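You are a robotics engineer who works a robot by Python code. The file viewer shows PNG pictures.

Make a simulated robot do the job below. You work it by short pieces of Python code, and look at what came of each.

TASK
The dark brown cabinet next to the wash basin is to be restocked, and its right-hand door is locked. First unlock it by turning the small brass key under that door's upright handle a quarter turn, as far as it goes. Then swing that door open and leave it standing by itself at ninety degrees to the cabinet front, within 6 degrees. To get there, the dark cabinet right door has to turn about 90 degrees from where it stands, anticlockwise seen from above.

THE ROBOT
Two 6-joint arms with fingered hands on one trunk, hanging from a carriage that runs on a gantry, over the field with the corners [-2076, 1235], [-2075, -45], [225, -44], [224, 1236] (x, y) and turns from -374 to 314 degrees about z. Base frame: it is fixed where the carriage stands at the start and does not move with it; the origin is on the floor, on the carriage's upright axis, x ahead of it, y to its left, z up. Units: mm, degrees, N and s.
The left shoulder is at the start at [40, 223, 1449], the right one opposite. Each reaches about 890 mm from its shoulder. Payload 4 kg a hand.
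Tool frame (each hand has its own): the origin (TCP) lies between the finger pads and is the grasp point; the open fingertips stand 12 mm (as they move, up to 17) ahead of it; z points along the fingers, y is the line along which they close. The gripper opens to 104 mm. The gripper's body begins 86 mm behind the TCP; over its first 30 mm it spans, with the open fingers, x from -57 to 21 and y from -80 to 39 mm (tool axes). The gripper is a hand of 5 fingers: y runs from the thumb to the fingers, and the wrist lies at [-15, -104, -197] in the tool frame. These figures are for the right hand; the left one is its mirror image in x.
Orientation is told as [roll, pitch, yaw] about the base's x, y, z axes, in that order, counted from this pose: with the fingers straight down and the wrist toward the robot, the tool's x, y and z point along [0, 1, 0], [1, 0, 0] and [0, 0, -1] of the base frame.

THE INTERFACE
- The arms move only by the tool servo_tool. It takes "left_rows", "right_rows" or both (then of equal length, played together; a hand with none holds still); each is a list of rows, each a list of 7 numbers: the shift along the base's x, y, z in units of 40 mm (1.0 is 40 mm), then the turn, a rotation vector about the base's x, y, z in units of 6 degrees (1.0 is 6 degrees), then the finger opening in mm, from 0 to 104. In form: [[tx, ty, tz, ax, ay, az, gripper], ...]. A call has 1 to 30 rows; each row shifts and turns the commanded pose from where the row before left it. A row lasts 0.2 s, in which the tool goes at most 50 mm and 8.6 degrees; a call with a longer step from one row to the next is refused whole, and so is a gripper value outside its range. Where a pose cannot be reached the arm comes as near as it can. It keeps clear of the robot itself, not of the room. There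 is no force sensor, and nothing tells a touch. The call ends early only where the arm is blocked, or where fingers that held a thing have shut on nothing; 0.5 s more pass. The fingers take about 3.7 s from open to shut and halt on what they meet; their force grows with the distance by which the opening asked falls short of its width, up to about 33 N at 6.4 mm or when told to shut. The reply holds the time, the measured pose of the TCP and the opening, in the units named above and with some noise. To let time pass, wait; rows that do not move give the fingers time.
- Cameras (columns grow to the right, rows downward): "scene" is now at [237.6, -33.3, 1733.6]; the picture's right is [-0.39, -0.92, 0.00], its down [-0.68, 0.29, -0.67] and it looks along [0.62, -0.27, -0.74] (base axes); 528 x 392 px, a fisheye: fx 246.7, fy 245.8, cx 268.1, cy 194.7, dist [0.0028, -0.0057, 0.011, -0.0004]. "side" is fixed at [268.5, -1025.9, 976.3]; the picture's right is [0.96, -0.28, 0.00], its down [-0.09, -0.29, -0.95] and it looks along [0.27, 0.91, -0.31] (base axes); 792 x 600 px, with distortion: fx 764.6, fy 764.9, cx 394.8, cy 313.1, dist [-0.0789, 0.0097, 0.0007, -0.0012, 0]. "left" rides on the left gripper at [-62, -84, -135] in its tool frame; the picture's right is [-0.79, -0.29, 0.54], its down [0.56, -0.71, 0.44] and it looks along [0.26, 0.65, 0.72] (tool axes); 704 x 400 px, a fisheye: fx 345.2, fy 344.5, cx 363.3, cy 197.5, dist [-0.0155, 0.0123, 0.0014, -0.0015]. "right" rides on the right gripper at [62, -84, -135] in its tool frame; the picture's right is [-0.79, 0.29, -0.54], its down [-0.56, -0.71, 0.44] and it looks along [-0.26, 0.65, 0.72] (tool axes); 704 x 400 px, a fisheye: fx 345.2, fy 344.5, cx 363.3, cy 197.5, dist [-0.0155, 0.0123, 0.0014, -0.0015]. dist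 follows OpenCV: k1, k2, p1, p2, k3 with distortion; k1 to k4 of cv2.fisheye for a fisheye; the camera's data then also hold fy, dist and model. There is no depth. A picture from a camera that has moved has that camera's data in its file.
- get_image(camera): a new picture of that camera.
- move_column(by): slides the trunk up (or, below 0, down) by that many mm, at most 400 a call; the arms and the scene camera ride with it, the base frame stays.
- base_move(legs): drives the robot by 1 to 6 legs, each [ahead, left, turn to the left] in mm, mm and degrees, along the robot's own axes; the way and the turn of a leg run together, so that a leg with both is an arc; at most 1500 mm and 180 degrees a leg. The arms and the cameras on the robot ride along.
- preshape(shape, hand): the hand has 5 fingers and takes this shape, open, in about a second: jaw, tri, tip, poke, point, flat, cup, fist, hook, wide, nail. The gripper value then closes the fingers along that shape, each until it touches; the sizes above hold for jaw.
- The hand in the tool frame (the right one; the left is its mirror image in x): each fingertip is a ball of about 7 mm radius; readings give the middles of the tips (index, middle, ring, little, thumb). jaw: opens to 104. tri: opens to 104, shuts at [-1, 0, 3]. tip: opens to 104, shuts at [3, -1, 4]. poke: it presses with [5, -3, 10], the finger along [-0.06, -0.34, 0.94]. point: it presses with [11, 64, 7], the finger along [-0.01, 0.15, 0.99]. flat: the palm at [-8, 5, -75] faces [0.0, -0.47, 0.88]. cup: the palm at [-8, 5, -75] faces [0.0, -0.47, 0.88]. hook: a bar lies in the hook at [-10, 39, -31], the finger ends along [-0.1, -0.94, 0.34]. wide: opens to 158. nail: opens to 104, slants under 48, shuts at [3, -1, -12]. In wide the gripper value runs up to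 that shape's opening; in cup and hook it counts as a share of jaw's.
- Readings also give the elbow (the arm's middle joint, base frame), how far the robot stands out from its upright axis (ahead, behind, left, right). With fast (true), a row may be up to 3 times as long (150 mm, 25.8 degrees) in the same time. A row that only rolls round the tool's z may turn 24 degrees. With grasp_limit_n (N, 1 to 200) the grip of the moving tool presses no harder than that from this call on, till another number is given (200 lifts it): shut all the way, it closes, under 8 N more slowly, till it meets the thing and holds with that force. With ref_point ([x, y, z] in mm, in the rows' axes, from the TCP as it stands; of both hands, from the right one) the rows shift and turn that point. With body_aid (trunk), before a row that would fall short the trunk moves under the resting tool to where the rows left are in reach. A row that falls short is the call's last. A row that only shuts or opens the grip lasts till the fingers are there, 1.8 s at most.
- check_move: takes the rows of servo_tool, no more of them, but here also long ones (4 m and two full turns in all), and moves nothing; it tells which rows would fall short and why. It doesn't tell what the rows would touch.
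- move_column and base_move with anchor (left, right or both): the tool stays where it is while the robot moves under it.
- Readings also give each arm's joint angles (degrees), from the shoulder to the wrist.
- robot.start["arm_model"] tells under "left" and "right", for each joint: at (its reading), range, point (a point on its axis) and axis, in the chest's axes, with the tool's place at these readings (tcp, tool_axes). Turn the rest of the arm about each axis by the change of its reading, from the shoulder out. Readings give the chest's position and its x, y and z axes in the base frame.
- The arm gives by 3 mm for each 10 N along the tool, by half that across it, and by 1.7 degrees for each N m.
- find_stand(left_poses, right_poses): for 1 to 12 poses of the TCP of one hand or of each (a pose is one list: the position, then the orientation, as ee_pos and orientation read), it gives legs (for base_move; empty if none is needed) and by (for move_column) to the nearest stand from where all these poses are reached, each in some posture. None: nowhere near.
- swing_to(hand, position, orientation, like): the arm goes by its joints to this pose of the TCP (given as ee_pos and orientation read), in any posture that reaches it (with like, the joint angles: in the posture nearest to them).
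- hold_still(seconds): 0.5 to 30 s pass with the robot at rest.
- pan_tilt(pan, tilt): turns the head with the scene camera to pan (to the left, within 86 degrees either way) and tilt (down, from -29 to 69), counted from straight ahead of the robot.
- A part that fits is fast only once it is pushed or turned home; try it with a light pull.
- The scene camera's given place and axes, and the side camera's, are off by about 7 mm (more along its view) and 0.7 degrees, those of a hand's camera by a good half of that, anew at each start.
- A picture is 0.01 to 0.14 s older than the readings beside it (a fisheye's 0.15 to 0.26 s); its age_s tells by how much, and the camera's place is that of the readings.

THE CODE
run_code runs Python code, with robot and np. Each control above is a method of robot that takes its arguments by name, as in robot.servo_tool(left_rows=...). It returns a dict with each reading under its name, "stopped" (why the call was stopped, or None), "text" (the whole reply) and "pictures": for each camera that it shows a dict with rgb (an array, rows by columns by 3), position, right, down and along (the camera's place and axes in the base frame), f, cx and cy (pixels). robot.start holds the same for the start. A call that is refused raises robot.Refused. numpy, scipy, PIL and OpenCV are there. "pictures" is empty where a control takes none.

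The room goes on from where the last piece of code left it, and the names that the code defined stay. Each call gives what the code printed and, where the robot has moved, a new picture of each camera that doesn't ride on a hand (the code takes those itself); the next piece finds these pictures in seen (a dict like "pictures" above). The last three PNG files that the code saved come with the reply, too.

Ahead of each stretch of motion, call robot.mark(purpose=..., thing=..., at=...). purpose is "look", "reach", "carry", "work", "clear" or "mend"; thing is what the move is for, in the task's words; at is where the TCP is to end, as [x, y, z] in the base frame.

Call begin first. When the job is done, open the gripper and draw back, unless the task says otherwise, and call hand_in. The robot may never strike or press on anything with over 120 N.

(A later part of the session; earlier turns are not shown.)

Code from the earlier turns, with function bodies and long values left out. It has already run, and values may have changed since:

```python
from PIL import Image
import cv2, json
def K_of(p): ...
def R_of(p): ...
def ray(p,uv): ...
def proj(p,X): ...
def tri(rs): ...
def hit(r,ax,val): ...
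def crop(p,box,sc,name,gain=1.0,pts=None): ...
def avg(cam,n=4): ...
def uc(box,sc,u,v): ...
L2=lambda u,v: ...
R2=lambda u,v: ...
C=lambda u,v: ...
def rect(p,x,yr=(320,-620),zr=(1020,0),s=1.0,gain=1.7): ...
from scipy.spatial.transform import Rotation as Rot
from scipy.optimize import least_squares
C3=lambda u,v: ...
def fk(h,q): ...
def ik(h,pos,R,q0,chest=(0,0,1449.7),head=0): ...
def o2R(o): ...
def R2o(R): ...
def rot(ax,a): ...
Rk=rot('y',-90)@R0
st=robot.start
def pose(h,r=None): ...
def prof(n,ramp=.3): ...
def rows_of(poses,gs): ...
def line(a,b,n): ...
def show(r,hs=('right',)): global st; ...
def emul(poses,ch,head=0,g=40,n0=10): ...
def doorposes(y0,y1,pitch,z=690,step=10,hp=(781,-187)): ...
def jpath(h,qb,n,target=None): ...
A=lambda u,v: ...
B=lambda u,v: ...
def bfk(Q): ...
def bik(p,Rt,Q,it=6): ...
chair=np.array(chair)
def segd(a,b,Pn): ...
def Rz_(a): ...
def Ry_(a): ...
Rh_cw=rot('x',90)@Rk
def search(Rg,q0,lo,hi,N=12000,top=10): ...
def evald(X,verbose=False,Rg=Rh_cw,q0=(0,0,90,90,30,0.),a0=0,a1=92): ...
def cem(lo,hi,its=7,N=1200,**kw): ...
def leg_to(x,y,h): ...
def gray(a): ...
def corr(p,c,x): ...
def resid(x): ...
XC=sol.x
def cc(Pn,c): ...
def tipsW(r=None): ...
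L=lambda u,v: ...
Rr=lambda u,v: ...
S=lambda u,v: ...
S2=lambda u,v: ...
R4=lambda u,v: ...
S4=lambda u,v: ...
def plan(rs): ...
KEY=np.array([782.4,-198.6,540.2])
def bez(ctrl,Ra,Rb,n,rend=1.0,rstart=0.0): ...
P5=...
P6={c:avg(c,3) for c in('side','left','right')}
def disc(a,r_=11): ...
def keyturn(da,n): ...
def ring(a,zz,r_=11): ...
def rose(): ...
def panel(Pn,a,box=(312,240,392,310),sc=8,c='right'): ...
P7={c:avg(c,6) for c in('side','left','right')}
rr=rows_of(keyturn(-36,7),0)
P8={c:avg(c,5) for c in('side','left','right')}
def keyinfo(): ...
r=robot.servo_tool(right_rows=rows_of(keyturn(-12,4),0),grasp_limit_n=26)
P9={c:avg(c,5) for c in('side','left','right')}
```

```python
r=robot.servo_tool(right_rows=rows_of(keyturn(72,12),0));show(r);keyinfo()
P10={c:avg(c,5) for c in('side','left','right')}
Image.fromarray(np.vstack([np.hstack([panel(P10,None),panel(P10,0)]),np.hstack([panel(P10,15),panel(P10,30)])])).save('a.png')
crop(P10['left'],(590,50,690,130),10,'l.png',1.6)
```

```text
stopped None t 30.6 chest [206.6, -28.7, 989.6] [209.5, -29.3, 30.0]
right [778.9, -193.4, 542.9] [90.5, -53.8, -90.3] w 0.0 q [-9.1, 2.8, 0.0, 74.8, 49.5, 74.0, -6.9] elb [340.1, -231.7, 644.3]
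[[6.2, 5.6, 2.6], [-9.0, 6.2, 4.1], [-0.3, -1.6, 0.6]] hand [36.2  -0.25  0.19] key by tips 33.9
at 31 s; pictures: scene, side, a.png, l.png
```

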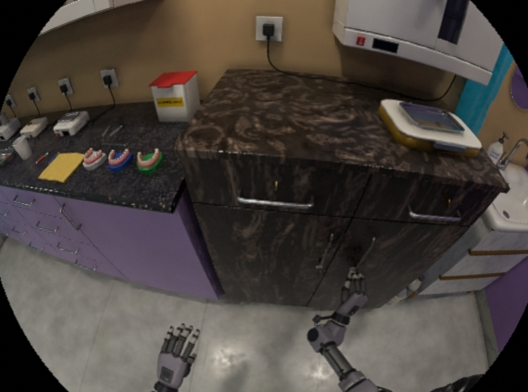

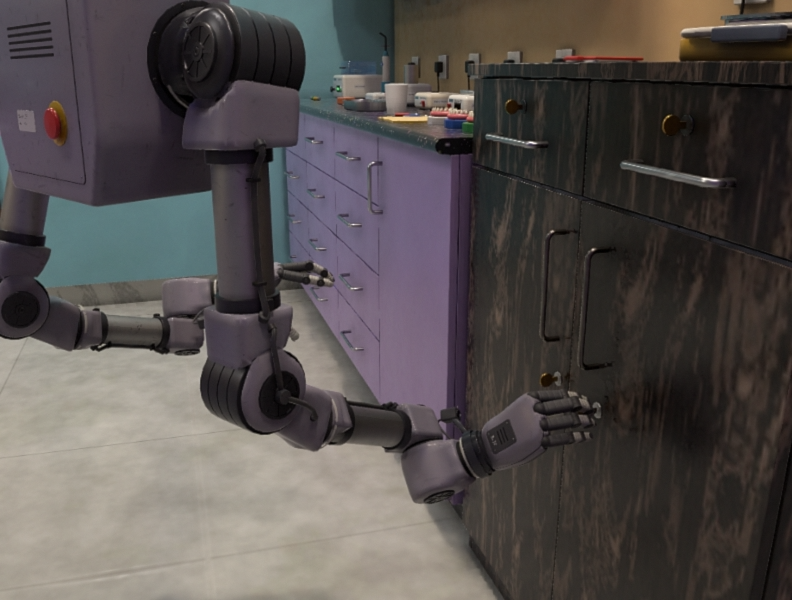

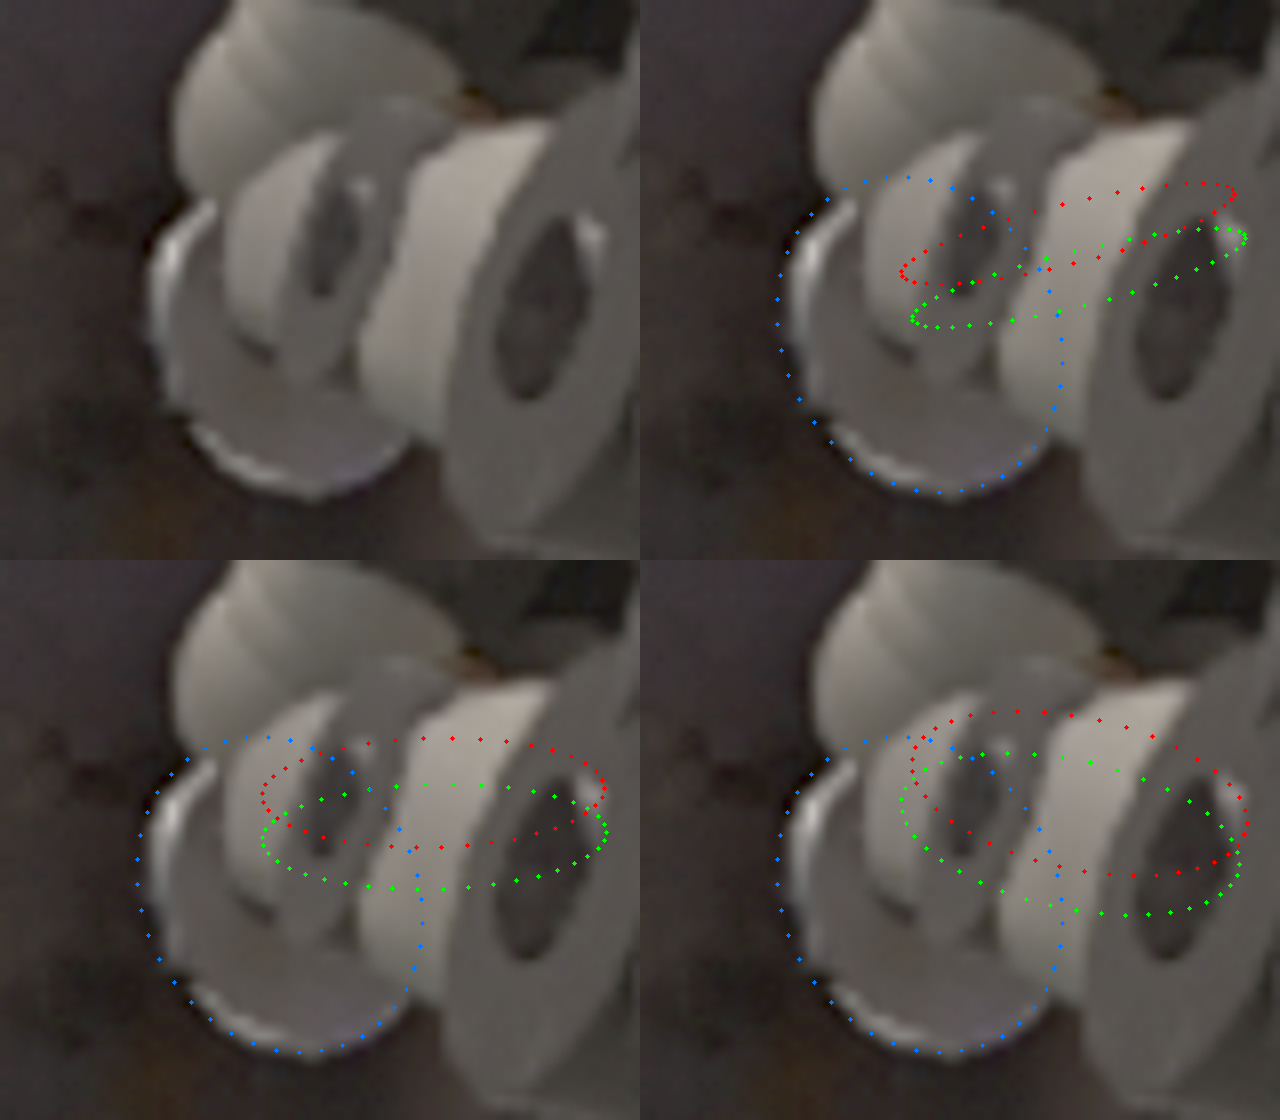

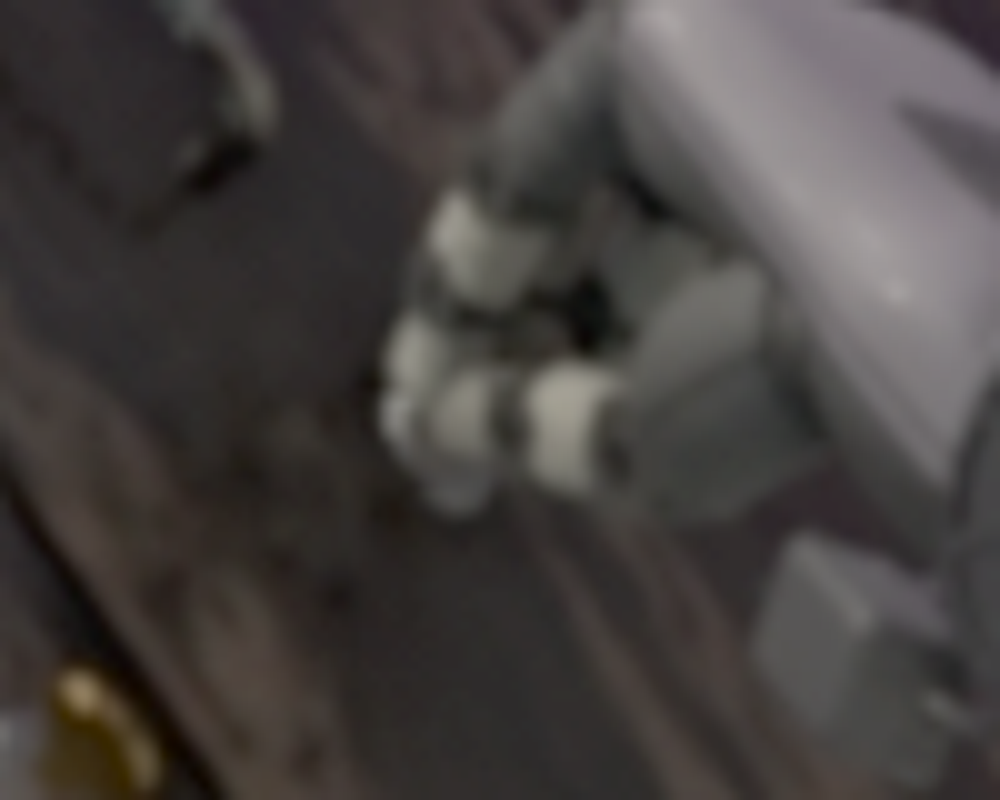

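```python
print(tipsW()-KEY)
bx=(312,228,392,298)
Image.fromarray(np.vstack([np.hstack([panel(P10,None,bx),panel(P10,60,bx)]),np.hstack([panel(P10,75,bx),panel(P10,90,bx)])])).save('a.png')
bx=(560,385,610,435)
Image.fromarray(np.vstack([np.hstack([panel(P10,None,bx,12,'side'),panel(P10,0,bx,12,'side')]),np.hstack([panel(P10,45,bx,12,'side'),panel(P10,90,bx,12,'side')])])).save('s.png')
sc_=avg('scene',6)
crop(sc_,(325,245,385,305),14,'b.png',1.8,proj(corr(sc_,'scene',XC),[KEY]))
```

```text
[[ -0.95   6.9   10.89]
 [  0.62  -5.72   2.41]
 [ -3.29 -15.81 -11.43]
 [-15.51 -32.4  -21.02]
 [ -2.89   5.9    1.23]]
at 31 s; pictures: a.png, s.png, b.png
```

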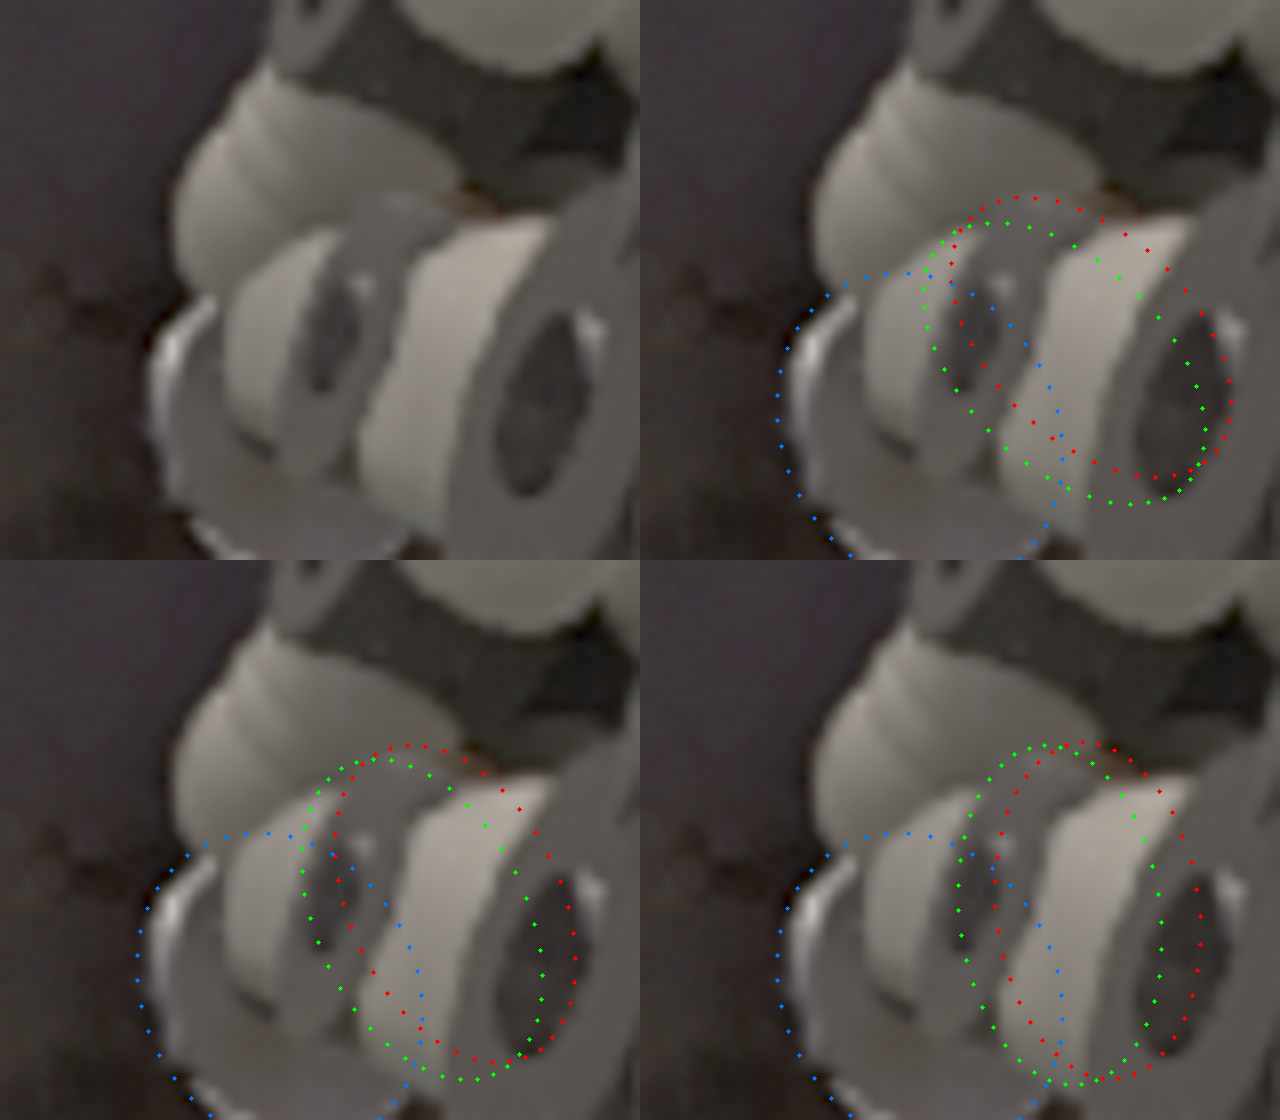

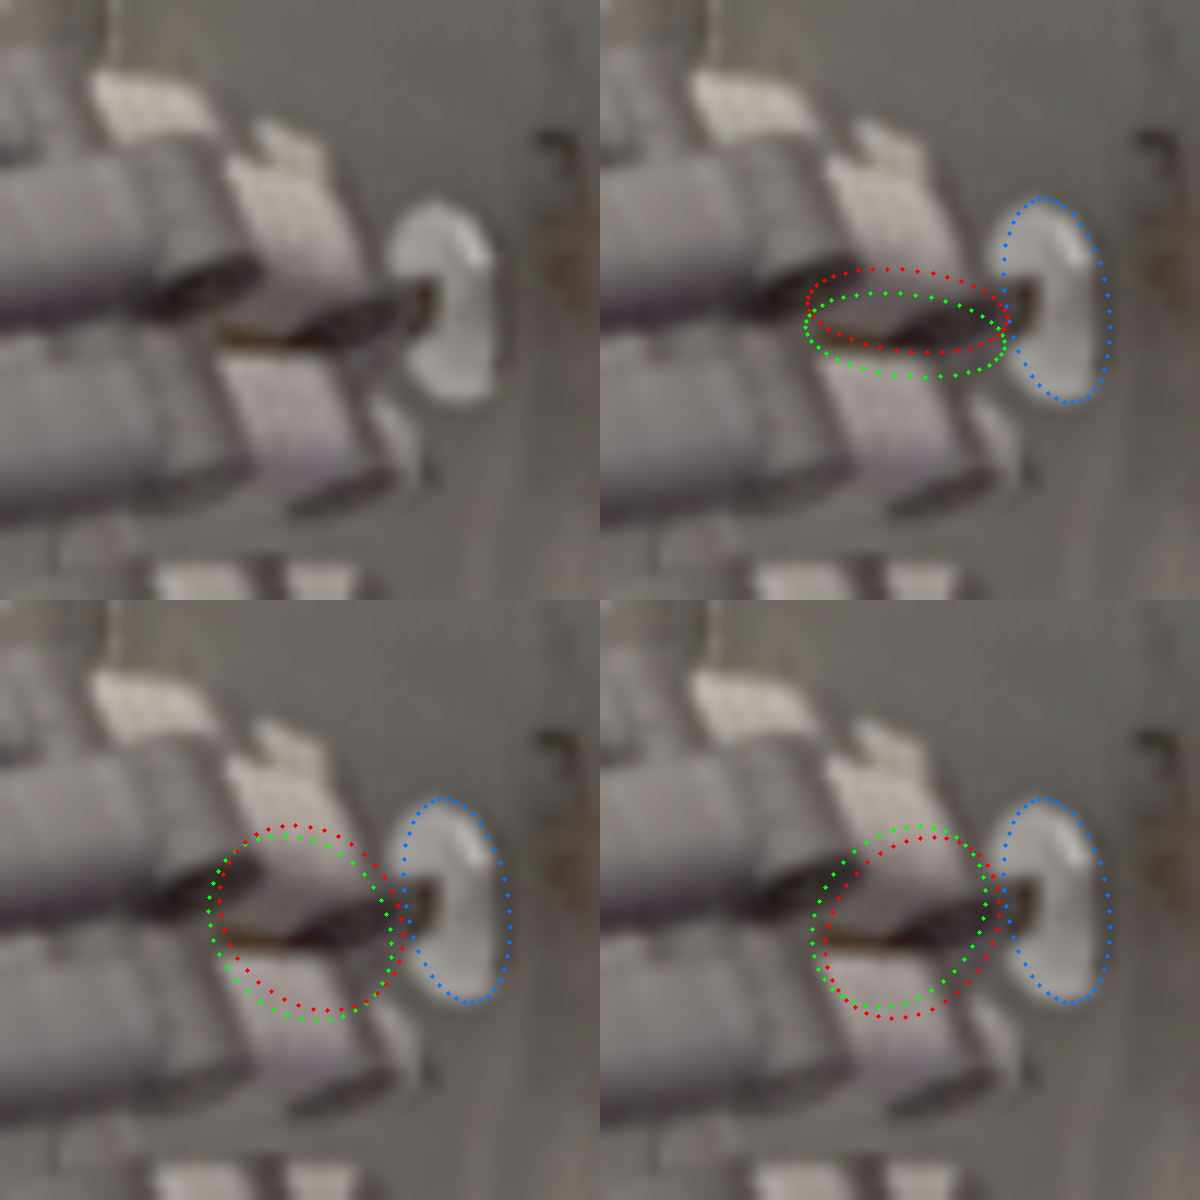

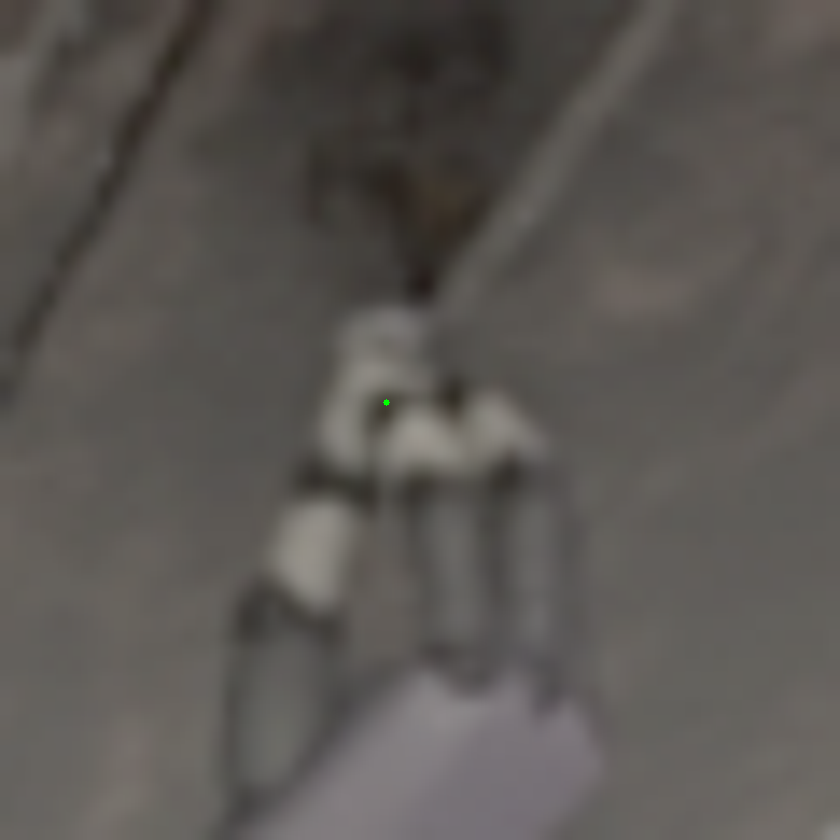

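```python
robot.mark(purpose='clear',thing='small brass key',at=[float(x) for x in pose('right')[0]])
r=robot.servo_tool(right_rows=[[0,0,0,0,0,0,30]]);show(r);print(tipsW()-KEY)
P11={c:avg(c,5) for c in('side','left','right')}
bx=(312,228,392,308)
Image.fromarray(np.vstack([np.hstack([panel(P11,None,bx),panel(P11,70,bx)]),np.hstack([panel(P11,80,bx),panel(P11,90,bx)])])).save('a.png')
crop(P11['side'],(520,350,640,450),8,'s.png',1.6)
sc_=avg('scene',6)
crop(sc_,(305,245,385,305),12,'b.png',1.8)
```

```text
stopped None t 32.4 chest [206.9, -30.3, 989.1] [209.5, -29.3, 30.0]
right [777.0, -197.0, 541.4] [89.9, -54.0, -89.8] w 31.8 q [-9.3, 2.9, 0.0, 74.7, 49.7, 73.9, -6.8] elb [340.7, -230.1, 644.6]
[[ -1.46  -5.55  23.81]
 [ -0.94 -19.68  12.8 ]
 [ -5.83 -33.48   2.53]
 [-17.3  -50.89  -8.23]
 [ -1.95  15.08 -16.83]]
at 32 s; pictures: scene, side, a.png, s.png, b.png
```

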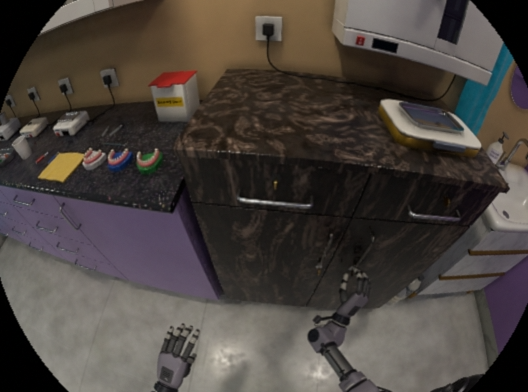

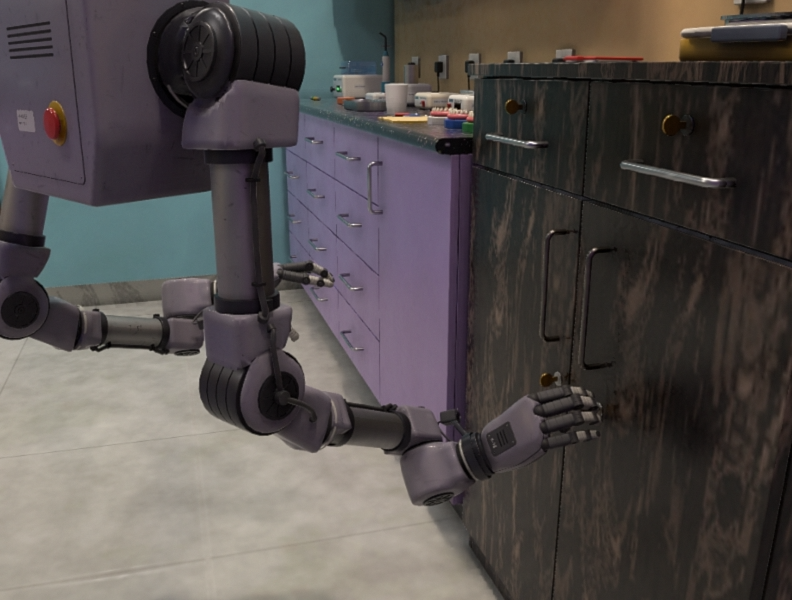

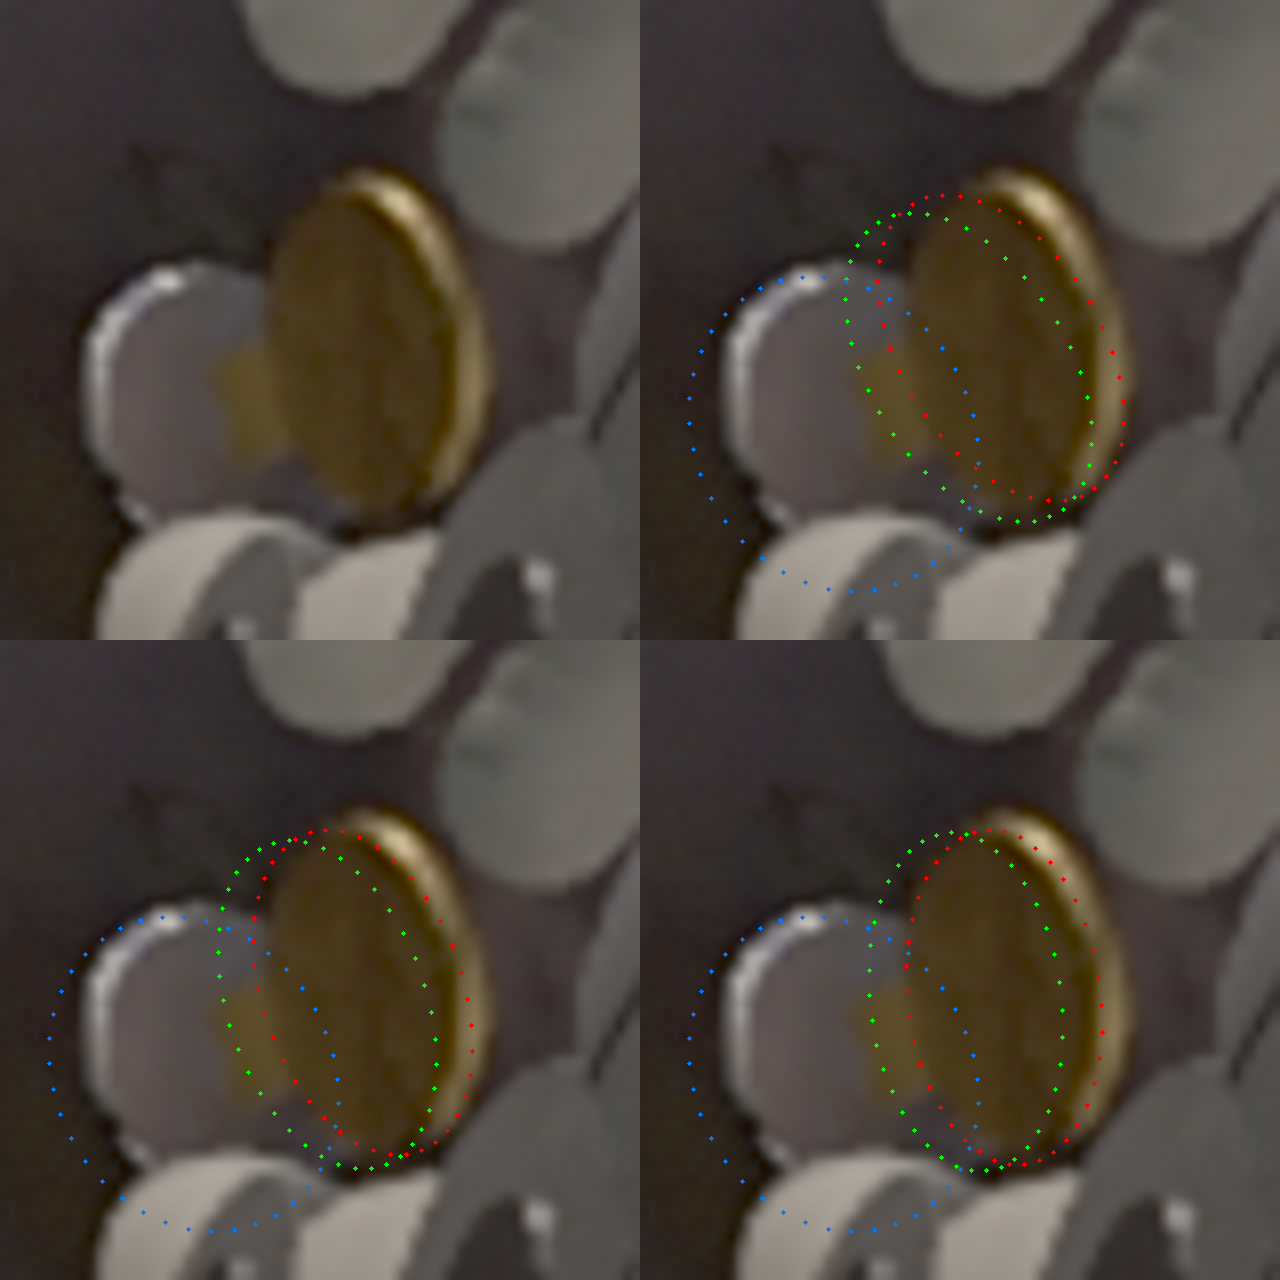

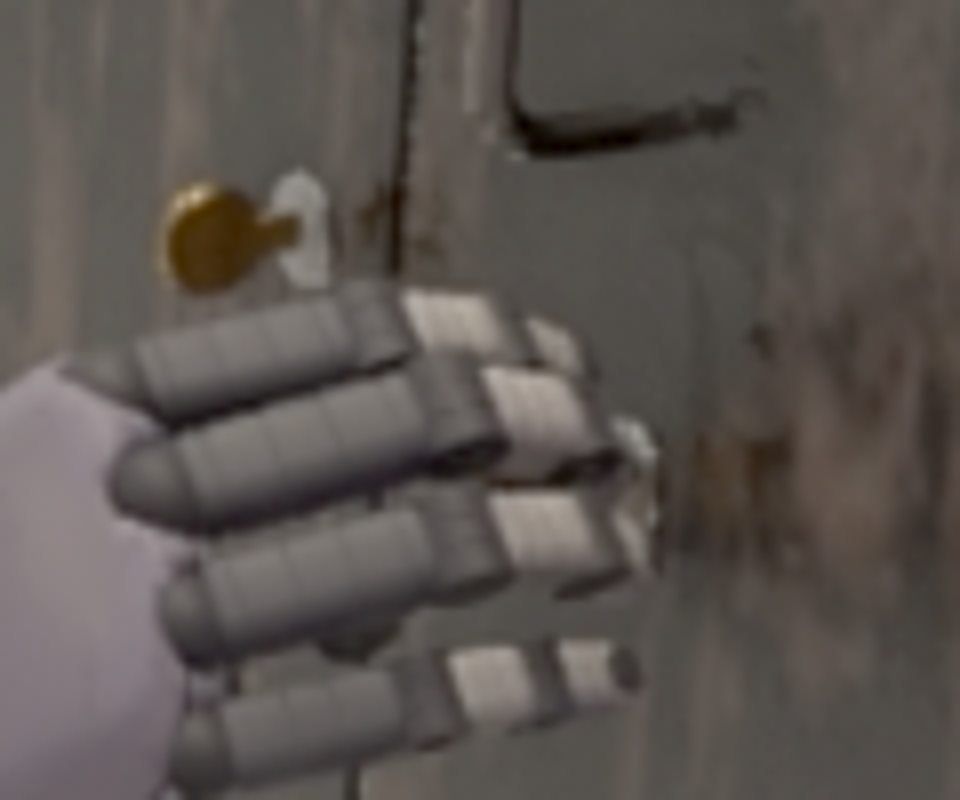

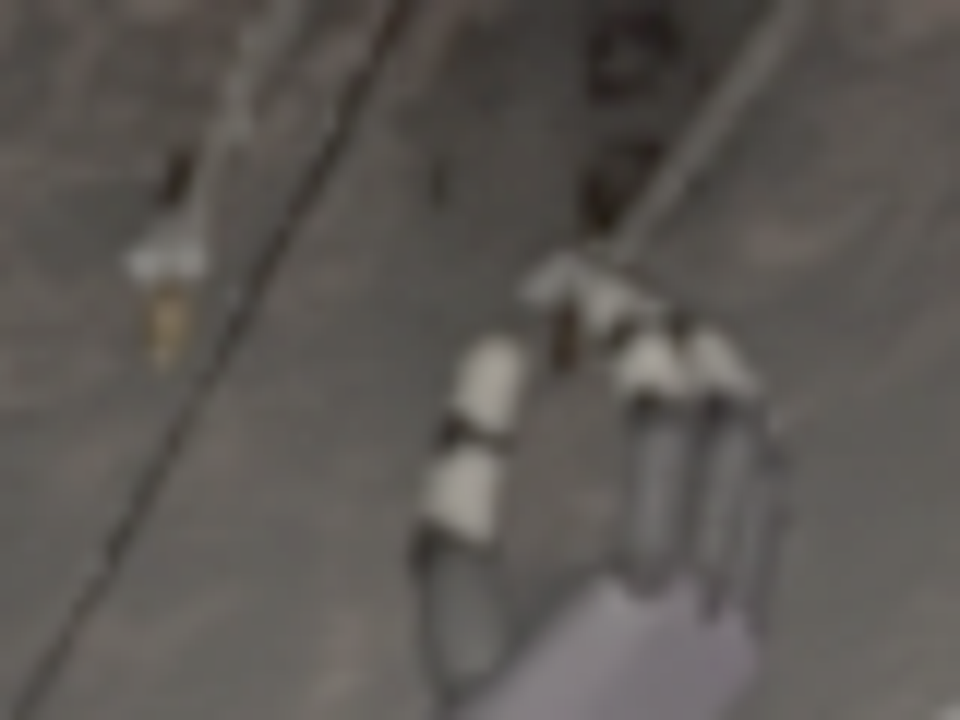

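```python
def sil_fit(p,pts,a0,fixr=None):
    t=np.linspace(0,2*np.pi,120,endpoint=False)
    def hull(x):
        r_=x[3] if fixr is None else fixr
        X=np.vstack([np.c_[(r_-b)*np.cos(t),(r_-b)*np.sin(t),np.full(120,zz)] for zz,b in((-1.5,.7),(-.8,0),(.8,0),(1.5,.7))])@rot('x',x[0]).T+KEY
        return proj(p,X)+x[1:3]
    from scipy.spatial import ConvexHull
    def f(x):
        eq=ConvexHull(hull(x)).equations
        return (pts@eq[:,:2].T+eq[:,2]).max(1)
    s_=least_squares(f,[a0,0,0,11.]);return s_.x,np.abs(s_.fun).mean(),hull(s_.x)
def brass_edge(p,box,sc=8,thr=None):
    im=np.array(Image.fromarray(p['rgb']).crop(box).resize(((box[2]-box[0])*sc,(box[3]-box[1])*sc),Image.BICUBIC)).astype(float)
    return im
pts=np.array([uc((312,228),8,*q) for q in[(372,168),(420,188),(455,240),(480,310),(490,380),(478,450),(445,495),(385,514),(340,492),(305,450),(268,300),(275,245),(300,205),(335,178)]])
x,e,hl=sil_fit(cc(P11,'right'),pts,85);print(x,e)
pts0=np.array([uc((260,200),6,*q) for q in[(455,400),(468,365),(495,342),(540,334),(590,349),(640,377),(682,412),(699,445),(680,487),(630,501),(580,494)]])
x0,e0,hl0=sil_fit(cc(P5,'right'),pts0,3);print(x0,e0)
crop(P11['right'],(312,228,392,308),12,'a.png',2.0,hl[::4])
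```

```text
[88.11  4.27 -2.2  11.06] 0.27334405940628936
[ 2.64 -0.86  0.91 10.51] 0.33135997797338457
at 32 s; pictures: a.png
```

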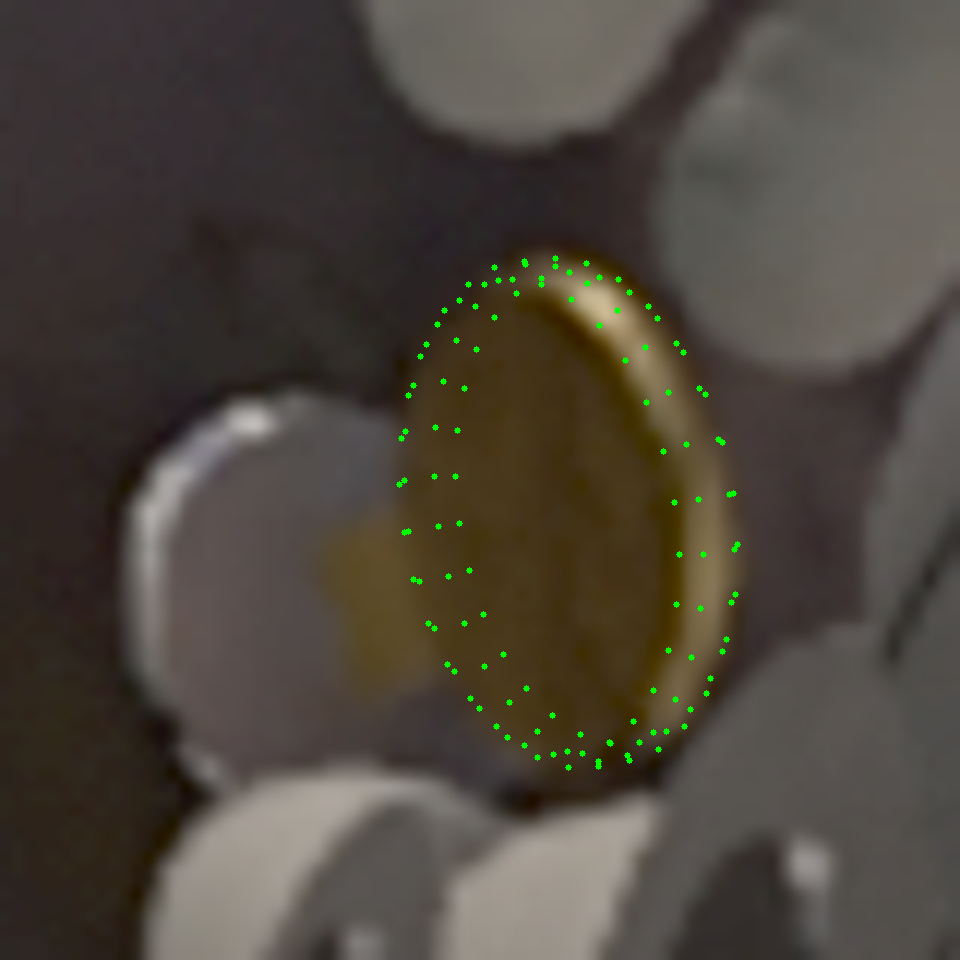

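```python
BAR=np.array([776.0,-188.9,0]);H=np.array([812,-515,0.])
PITCH=46;ZG=720
def Rg(yaw): return rot('z',yaw)@rot('y',PITCH)@Rh_cw
ch=np.array(st['chest position']);hd=st['robot x, y, heading'][2]
def trace(ps,q,ch,step=1):
    for i,(p,R) in enumerate(ps):
        q,e,W=ik('right',p,R,q,ch,hd);W=W[None]
        cl=min(segd(W[:,1],W[:,3],chair)-65,segd(W[:,3],W[:,3]+1,chair)-85,segd(W[:,4],W[:,5],chair)-55)
        if i%step==0 or i==len(ps)-1: print(i,q.round(),round(e,1),'elb',W[0,3].round(),'wr',W[0,5].round(),'cam',(p+R@[62,-84,-135]).round(),cl.round())
    return q
p,R=pose('right')
ps=bez([p,p+[-45,0,0],[725,-200,545],[725,-200,600]],R,Rg(14),14,1.0,0.15)
q=trace(ps,st['right_joint angles'],ch,2)
print(robot.check_move(right_rows=rows_of(ps,32))['text'],np.abs(np.array(rows_of(ps,32))).max(0))
print('pre');q=trace([(np.array([725,-200,765.]),Rg(14))],q,[ch[0],ch[1],1335])
dp=[(H+rot('z',a)@(BAR-H)+[0,0,ZG],Rg(14+49*a/90)) for a in np.linspace(0,93,13)]
q=trace(dp,q,[ch[0],ch[1],1335])
```

```text
0 [-9.  3.  0. 75. 50. 74. -7.] 0.0 elb [ 340. -231.  645.] wr [ 580. -148.  448.] cam [642. -98. 510.] [282.]
2 [-10.   2.   0.  76.  49.  74.  -7.] 0.0 elb [ 334. -232.  645.] wr [ 573. -148.  448.] cam [635. -98. 510.] [281.]
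4 [-14.   1.   0.  82.  52.  71. -10.] 0.0 elb [ 311. -236.  648.] wr [ 554. -143.  460.] cam [619. -96. 521.] [261.]
6 [-21.   0.   0. 102.  73.  62. -25.] 0.0 elb [ 270. -254.  658.] wr [ 530. -125.  518.] cam [608. -92. 572.] [218.]
8 [-26.   5.   0. 117. 100.  63. -43.] 0.0 elb [ 262. -287.  667.] wr [ 524. -118.  584.] cam [613. -97. 626.] [190.]
10 [-25.  16.   0. 129. 128.  78. -53.] 0.0 elb [ 300. -340.  677.] wr [ 534. -121.  657.] cam [ 631. -111.  684.] [195.]
12 [-22.  28.   0. 134. 149.  94. -51.] 0.0 elb [ 360. -387.  697.] wr [ 550. -130.  713.] cam [ 650. -125.  726.] [234.]
14 [-20.  33.   0. 135. 157.  98. -48.] 0.0 elb [ 386. -403.  709.] wr [ 556. -134.  731.] cam [ 657. -130.  740.] [240.]
every row is in reach
right fingertips at the last pose, as now bent (base frame): [[739.0, -220.0, 602.0], [727.0, -223.0, 590.0], [712.0, -227.0, 580.0], [690.0, -233.0, 575.0], [722.0, -178.0, 598.0]] [ 0.22  0.01  0.26  0.9   0.96  0.19 32.  ]
pre
0 [-20.  15.   0. 104. 139.  67. -40.] 0.0 elb [ 324. -323. 1012.] wr [ 556. -134.  896.] cam [ 657. -130.  905.] [162.]
0 [ -9.  14.   0.  86. 137.  60. -37.] 0.0 elb [ 373. -285. 1000.] wr [ 607. -123.  851.] cam [ 708. -119.  860.] [221.]
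1 [-17.  14.   0.  93. 136.  57. -37.] 0.0 elb [ 333. -310. 1007.] wr [ 559. -144.  851.] cam [ 659. -132.  860.] [177.]
2 [-25.  15.   0.  98. 135.  54. -36.] 0.0 elb [ 298. -336. 1021.] wr [ 514. -170.  851.] cam [ 613. -152.  860.] [138.]
3 [-33.  16.   0. 102. 133.  49. -33.] 0.0 elb [ 269. -364. 1041.] wr [ 471. -203.  851.] cam [ 569. -177.  860.] [108.]
4 [-40.  19.   0. 104. 130.  45. -29.] 0.0 elb [ 247. -392. 1065.] wr [ 433. -240.  851.] cam [ 528. -207.  860.] [92.]
5 [-46.  21.   0. 105. 125.  40. -21.] 0.0 elb [ 233. -417. 1092.] wr [ 399. -283.  851.] cam [ 491. -243.  860.] [85.]
6 [-52.  24.   0. 104. 117.  36. -12.] 0.0 elb [ 224. -438. 1117.] wr [ 370. -329.  851.] cam [ 459. -283.  860.] [90.]
7 [-56.  26.   0. 101. 104.  32.   1.] 0.0 elb [ 219. -454. 1138.] wr [ 347. -380.  851.] cam [ 433. -327.  860.] [97.]
8 [-59.  27.   0.  95.  88.  30.  18.] 0.0 elb [ 216. -462. 1152.] wr [ 331. -433.  851.] cam [ 412. -374.  860.] [80.]
9 [-60.  27.   0.  86.  66.  31.  40.] 0.0 elb [ 216. -465. 1155.] wr [ 320. -488.  851.] cam [ 397. -423.  860.] [64.]
10 [-58.  28.   0.  73.  45.  37.  61.] 0.0 elb [ 224. -464. 1148.] wr [ 317. -544.  851.] cam [ 389. -474.  860.] [58.]
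11 [-52.  29.   0.  54.  28.  47.  78.] 0.0 elb [ 246. -458. 1128.] wr [ 320. -601.  851.] cam [ 387. -525.  860.] [65.]
12 [-34.  30.   0.  13.   8.  70.  93.] 2.8 elb [ 318. -422. 1070.] wr [ 331. -654.  854.] cam [ 391. -576.  860.] [92.]
at 32 s; pictures: scene, side
```

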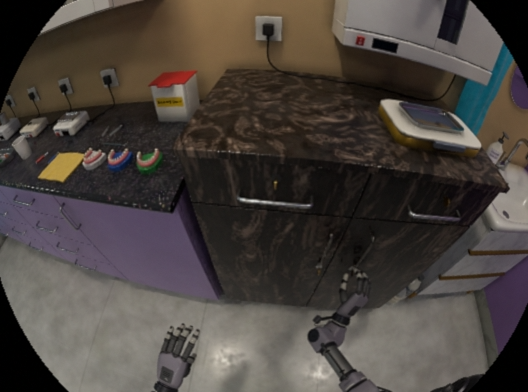

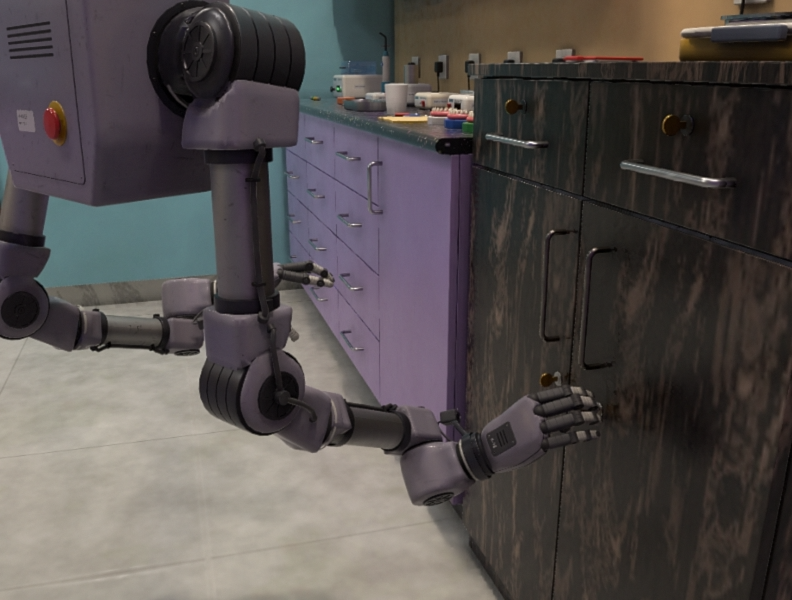

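```python
PITCH=47;ZG=728
p,R=pose('right')
Rmid=Rot.from_rotvec(Rot.from_matrix(Rg(14)@R.T).as_rotvec()*.45).as_matrix()@R
ps=bez([p,p+[-45,0,0],[718,-202,560]],R,Rmid,8,1.0,0.2)
rr=rows_of(ps,30);print(np.linalg.norm(np.array(rr)[:,3:6],axis=1).max()*6)
robot.mark(purpose='clear',thing='small brass key',at=[718,-202,560])
r=robot.servo_tool(right_rows=rr);show(r)
P12={c:avg(c,5) for c in('side','left','right','scene')}
crop(P12['side'],(520,350,640,450),9,'s.png',1.6)
crop(P12['right'],(100,150,450,400),4,'r.png',1.8)
crop(P12['scene'],(305,245,385,305),12,'b.png',1.8)
```

```text
6.664846141701206
stopped None t 34.4 chest [206.8, -30.3, 989.1] [209.5, -29.3, 30.0]
right [718.2, -203.4, 559.5] [63.6, -30.8, -76.0] w 31.8 q [-27.4, 1.8, 0.0, 116.1, 90.6, 61.2, -38.2] elb [244.4, -277.4, 667.2]
at 34 s; pictures: scene, side, s.png, r.png, b.png
```

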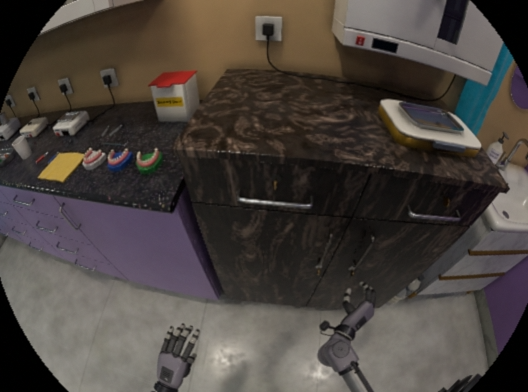

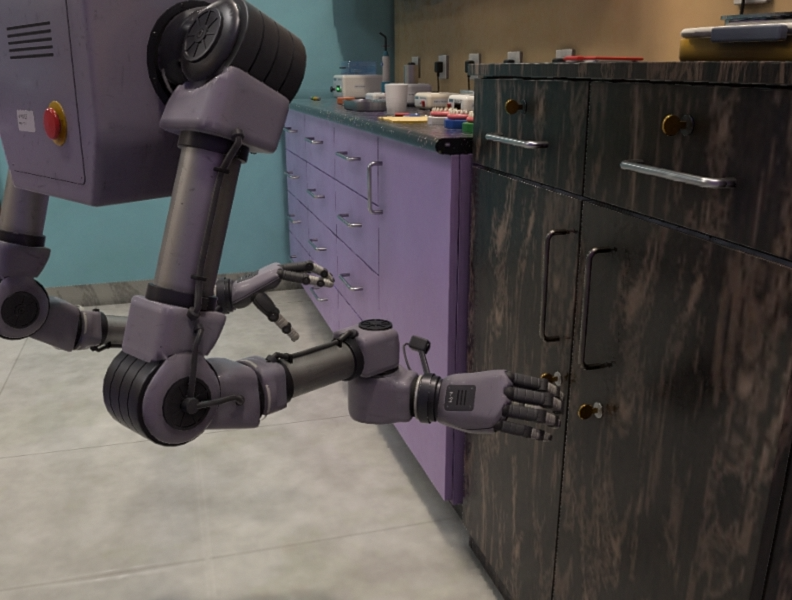

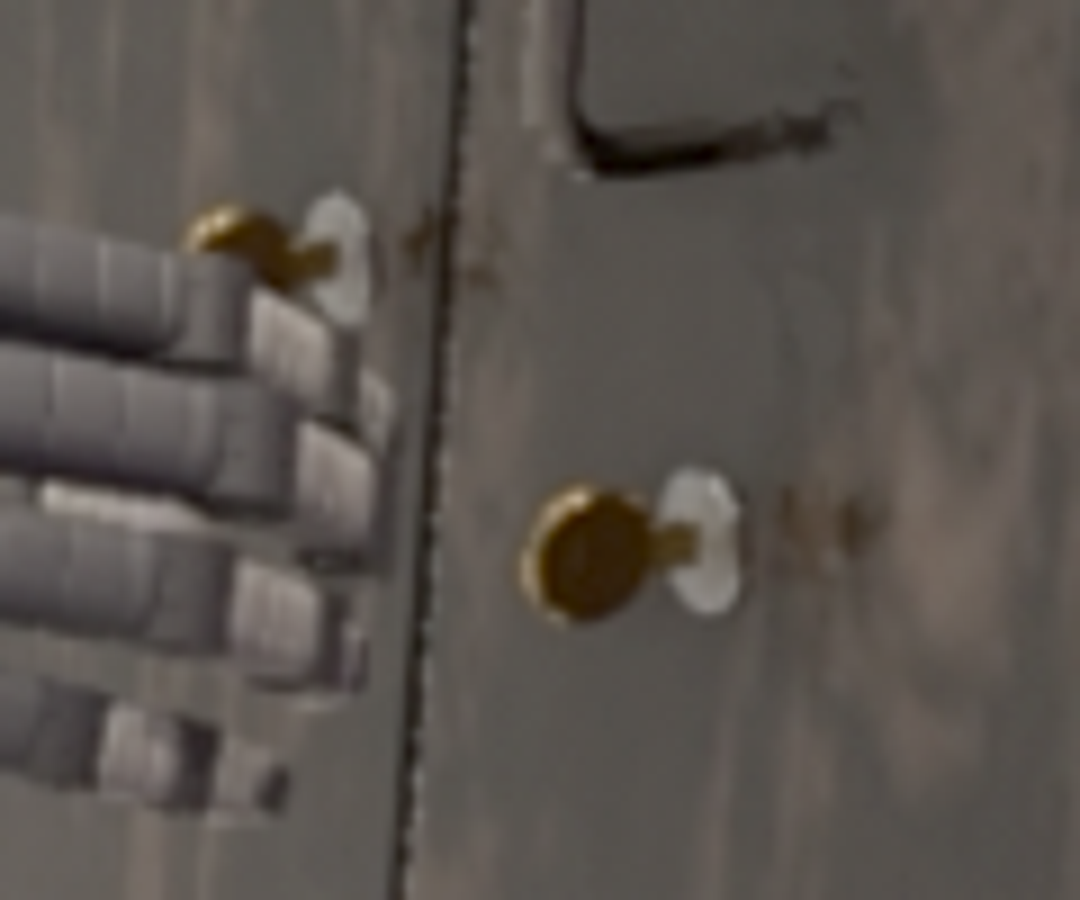

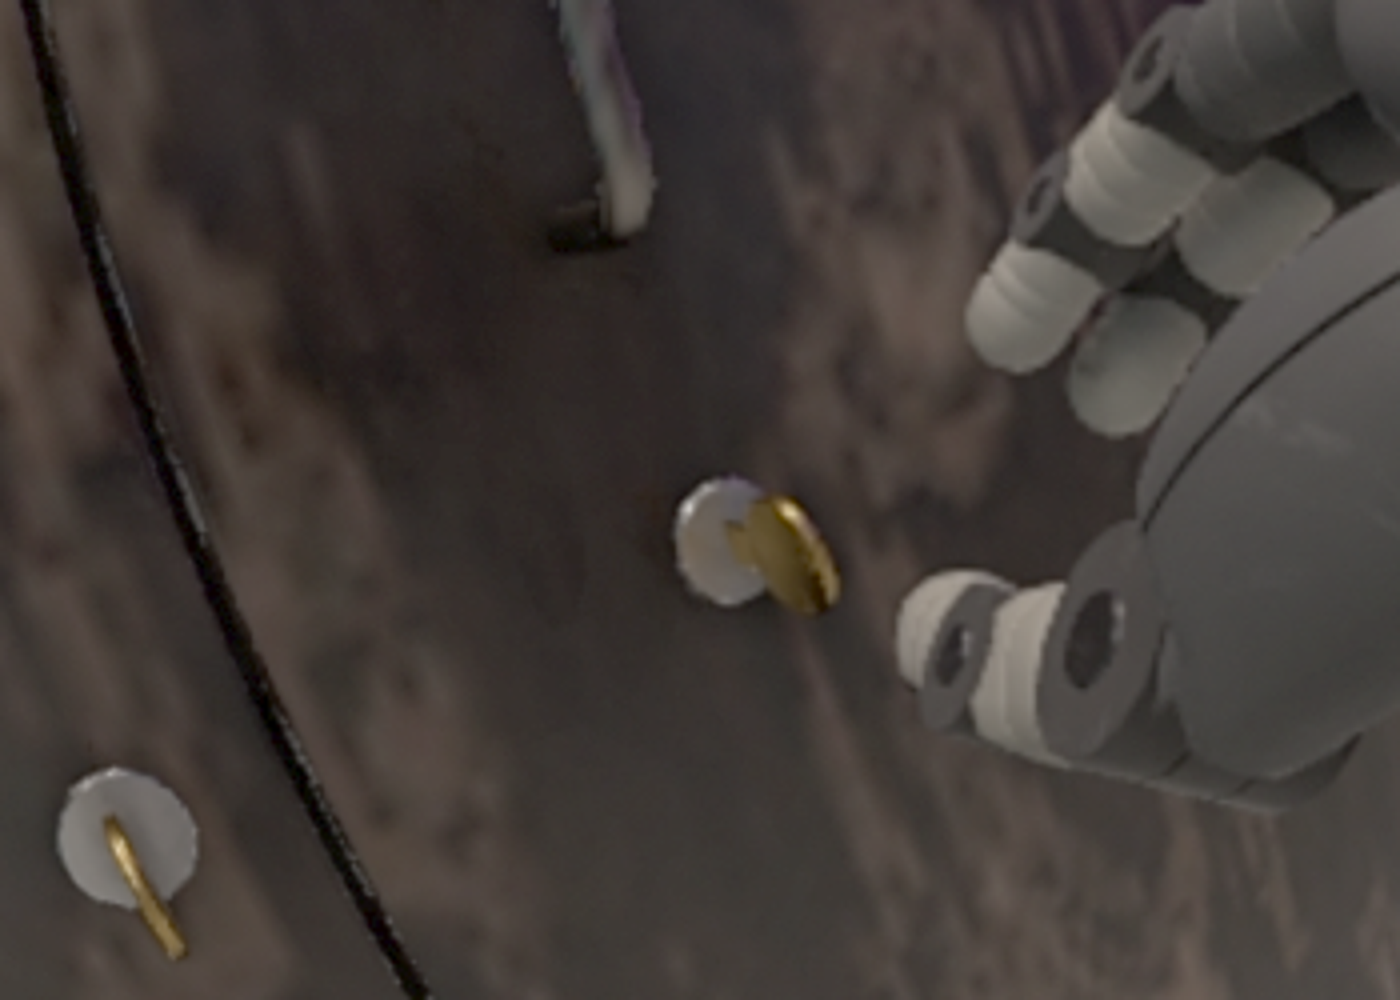

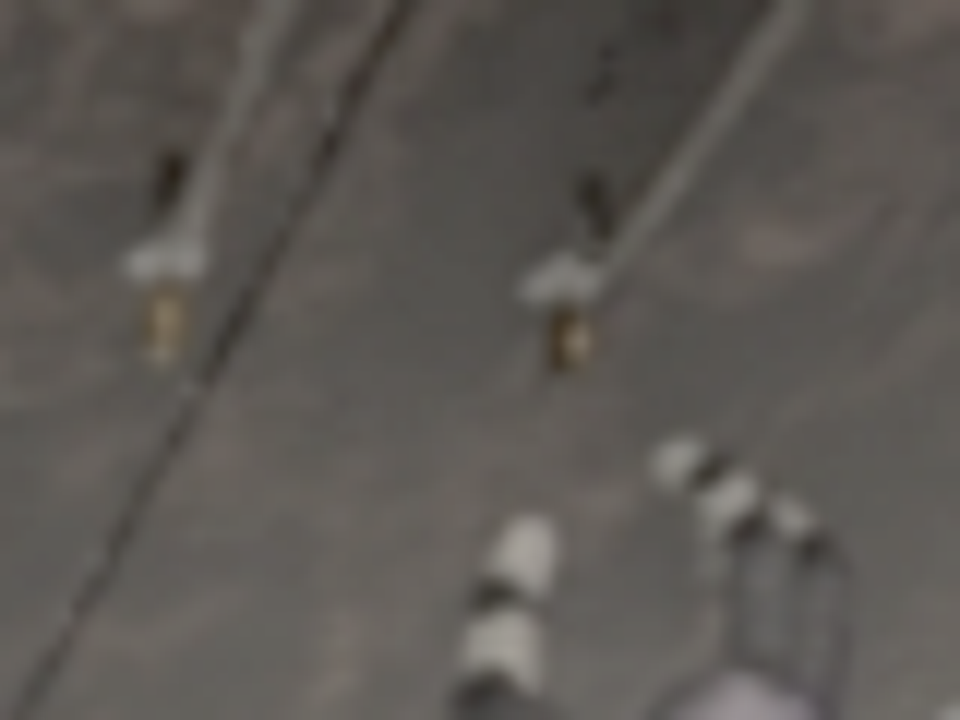

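```python
p=cc(P12,'right');box=(270,260,320,310);sc=16
im=np.array(Image.fromarray(p['rgb']).crop(box).resize((800,800),Image.BICUBIC)).astype(float)
sat=(im[...,:2].mean(2)-im[...,2])/(im[...,:2].mean(2)+5)
for th in(.25,.32,.4):
    mk=(sat>th).astype(np.uint8)
    c=max(cv2.findContours(mk,cv2.RETR_EXTERNAL,cv2.CHAIN_APPROX_NONE)[0],key=len)[:,0]
    pts=np.array([uc(box,sc,*q) for q in c[::8]])
    shank=proj(p,[KEY+[14,0,0]])[0]
    pts=pts[np.linalg.norm(pts-shank,axis=1)>8.5]
    x,e,hl=sil_fit(p,pts,85);print(th,x,e)
crop(P12['right'],box,16,'a.png',1.8,hl[::4])
```

```text
0.25 [94.78  3.45  1.88 11.58] 0.654261664783082
0.32 [92.89  3.33  1.82 11.31] 0.7122891332291419
0.4 [91.18  3.05  1.78 10.88] 0.8448743206825555
at 34 s; pictures: a.png
```

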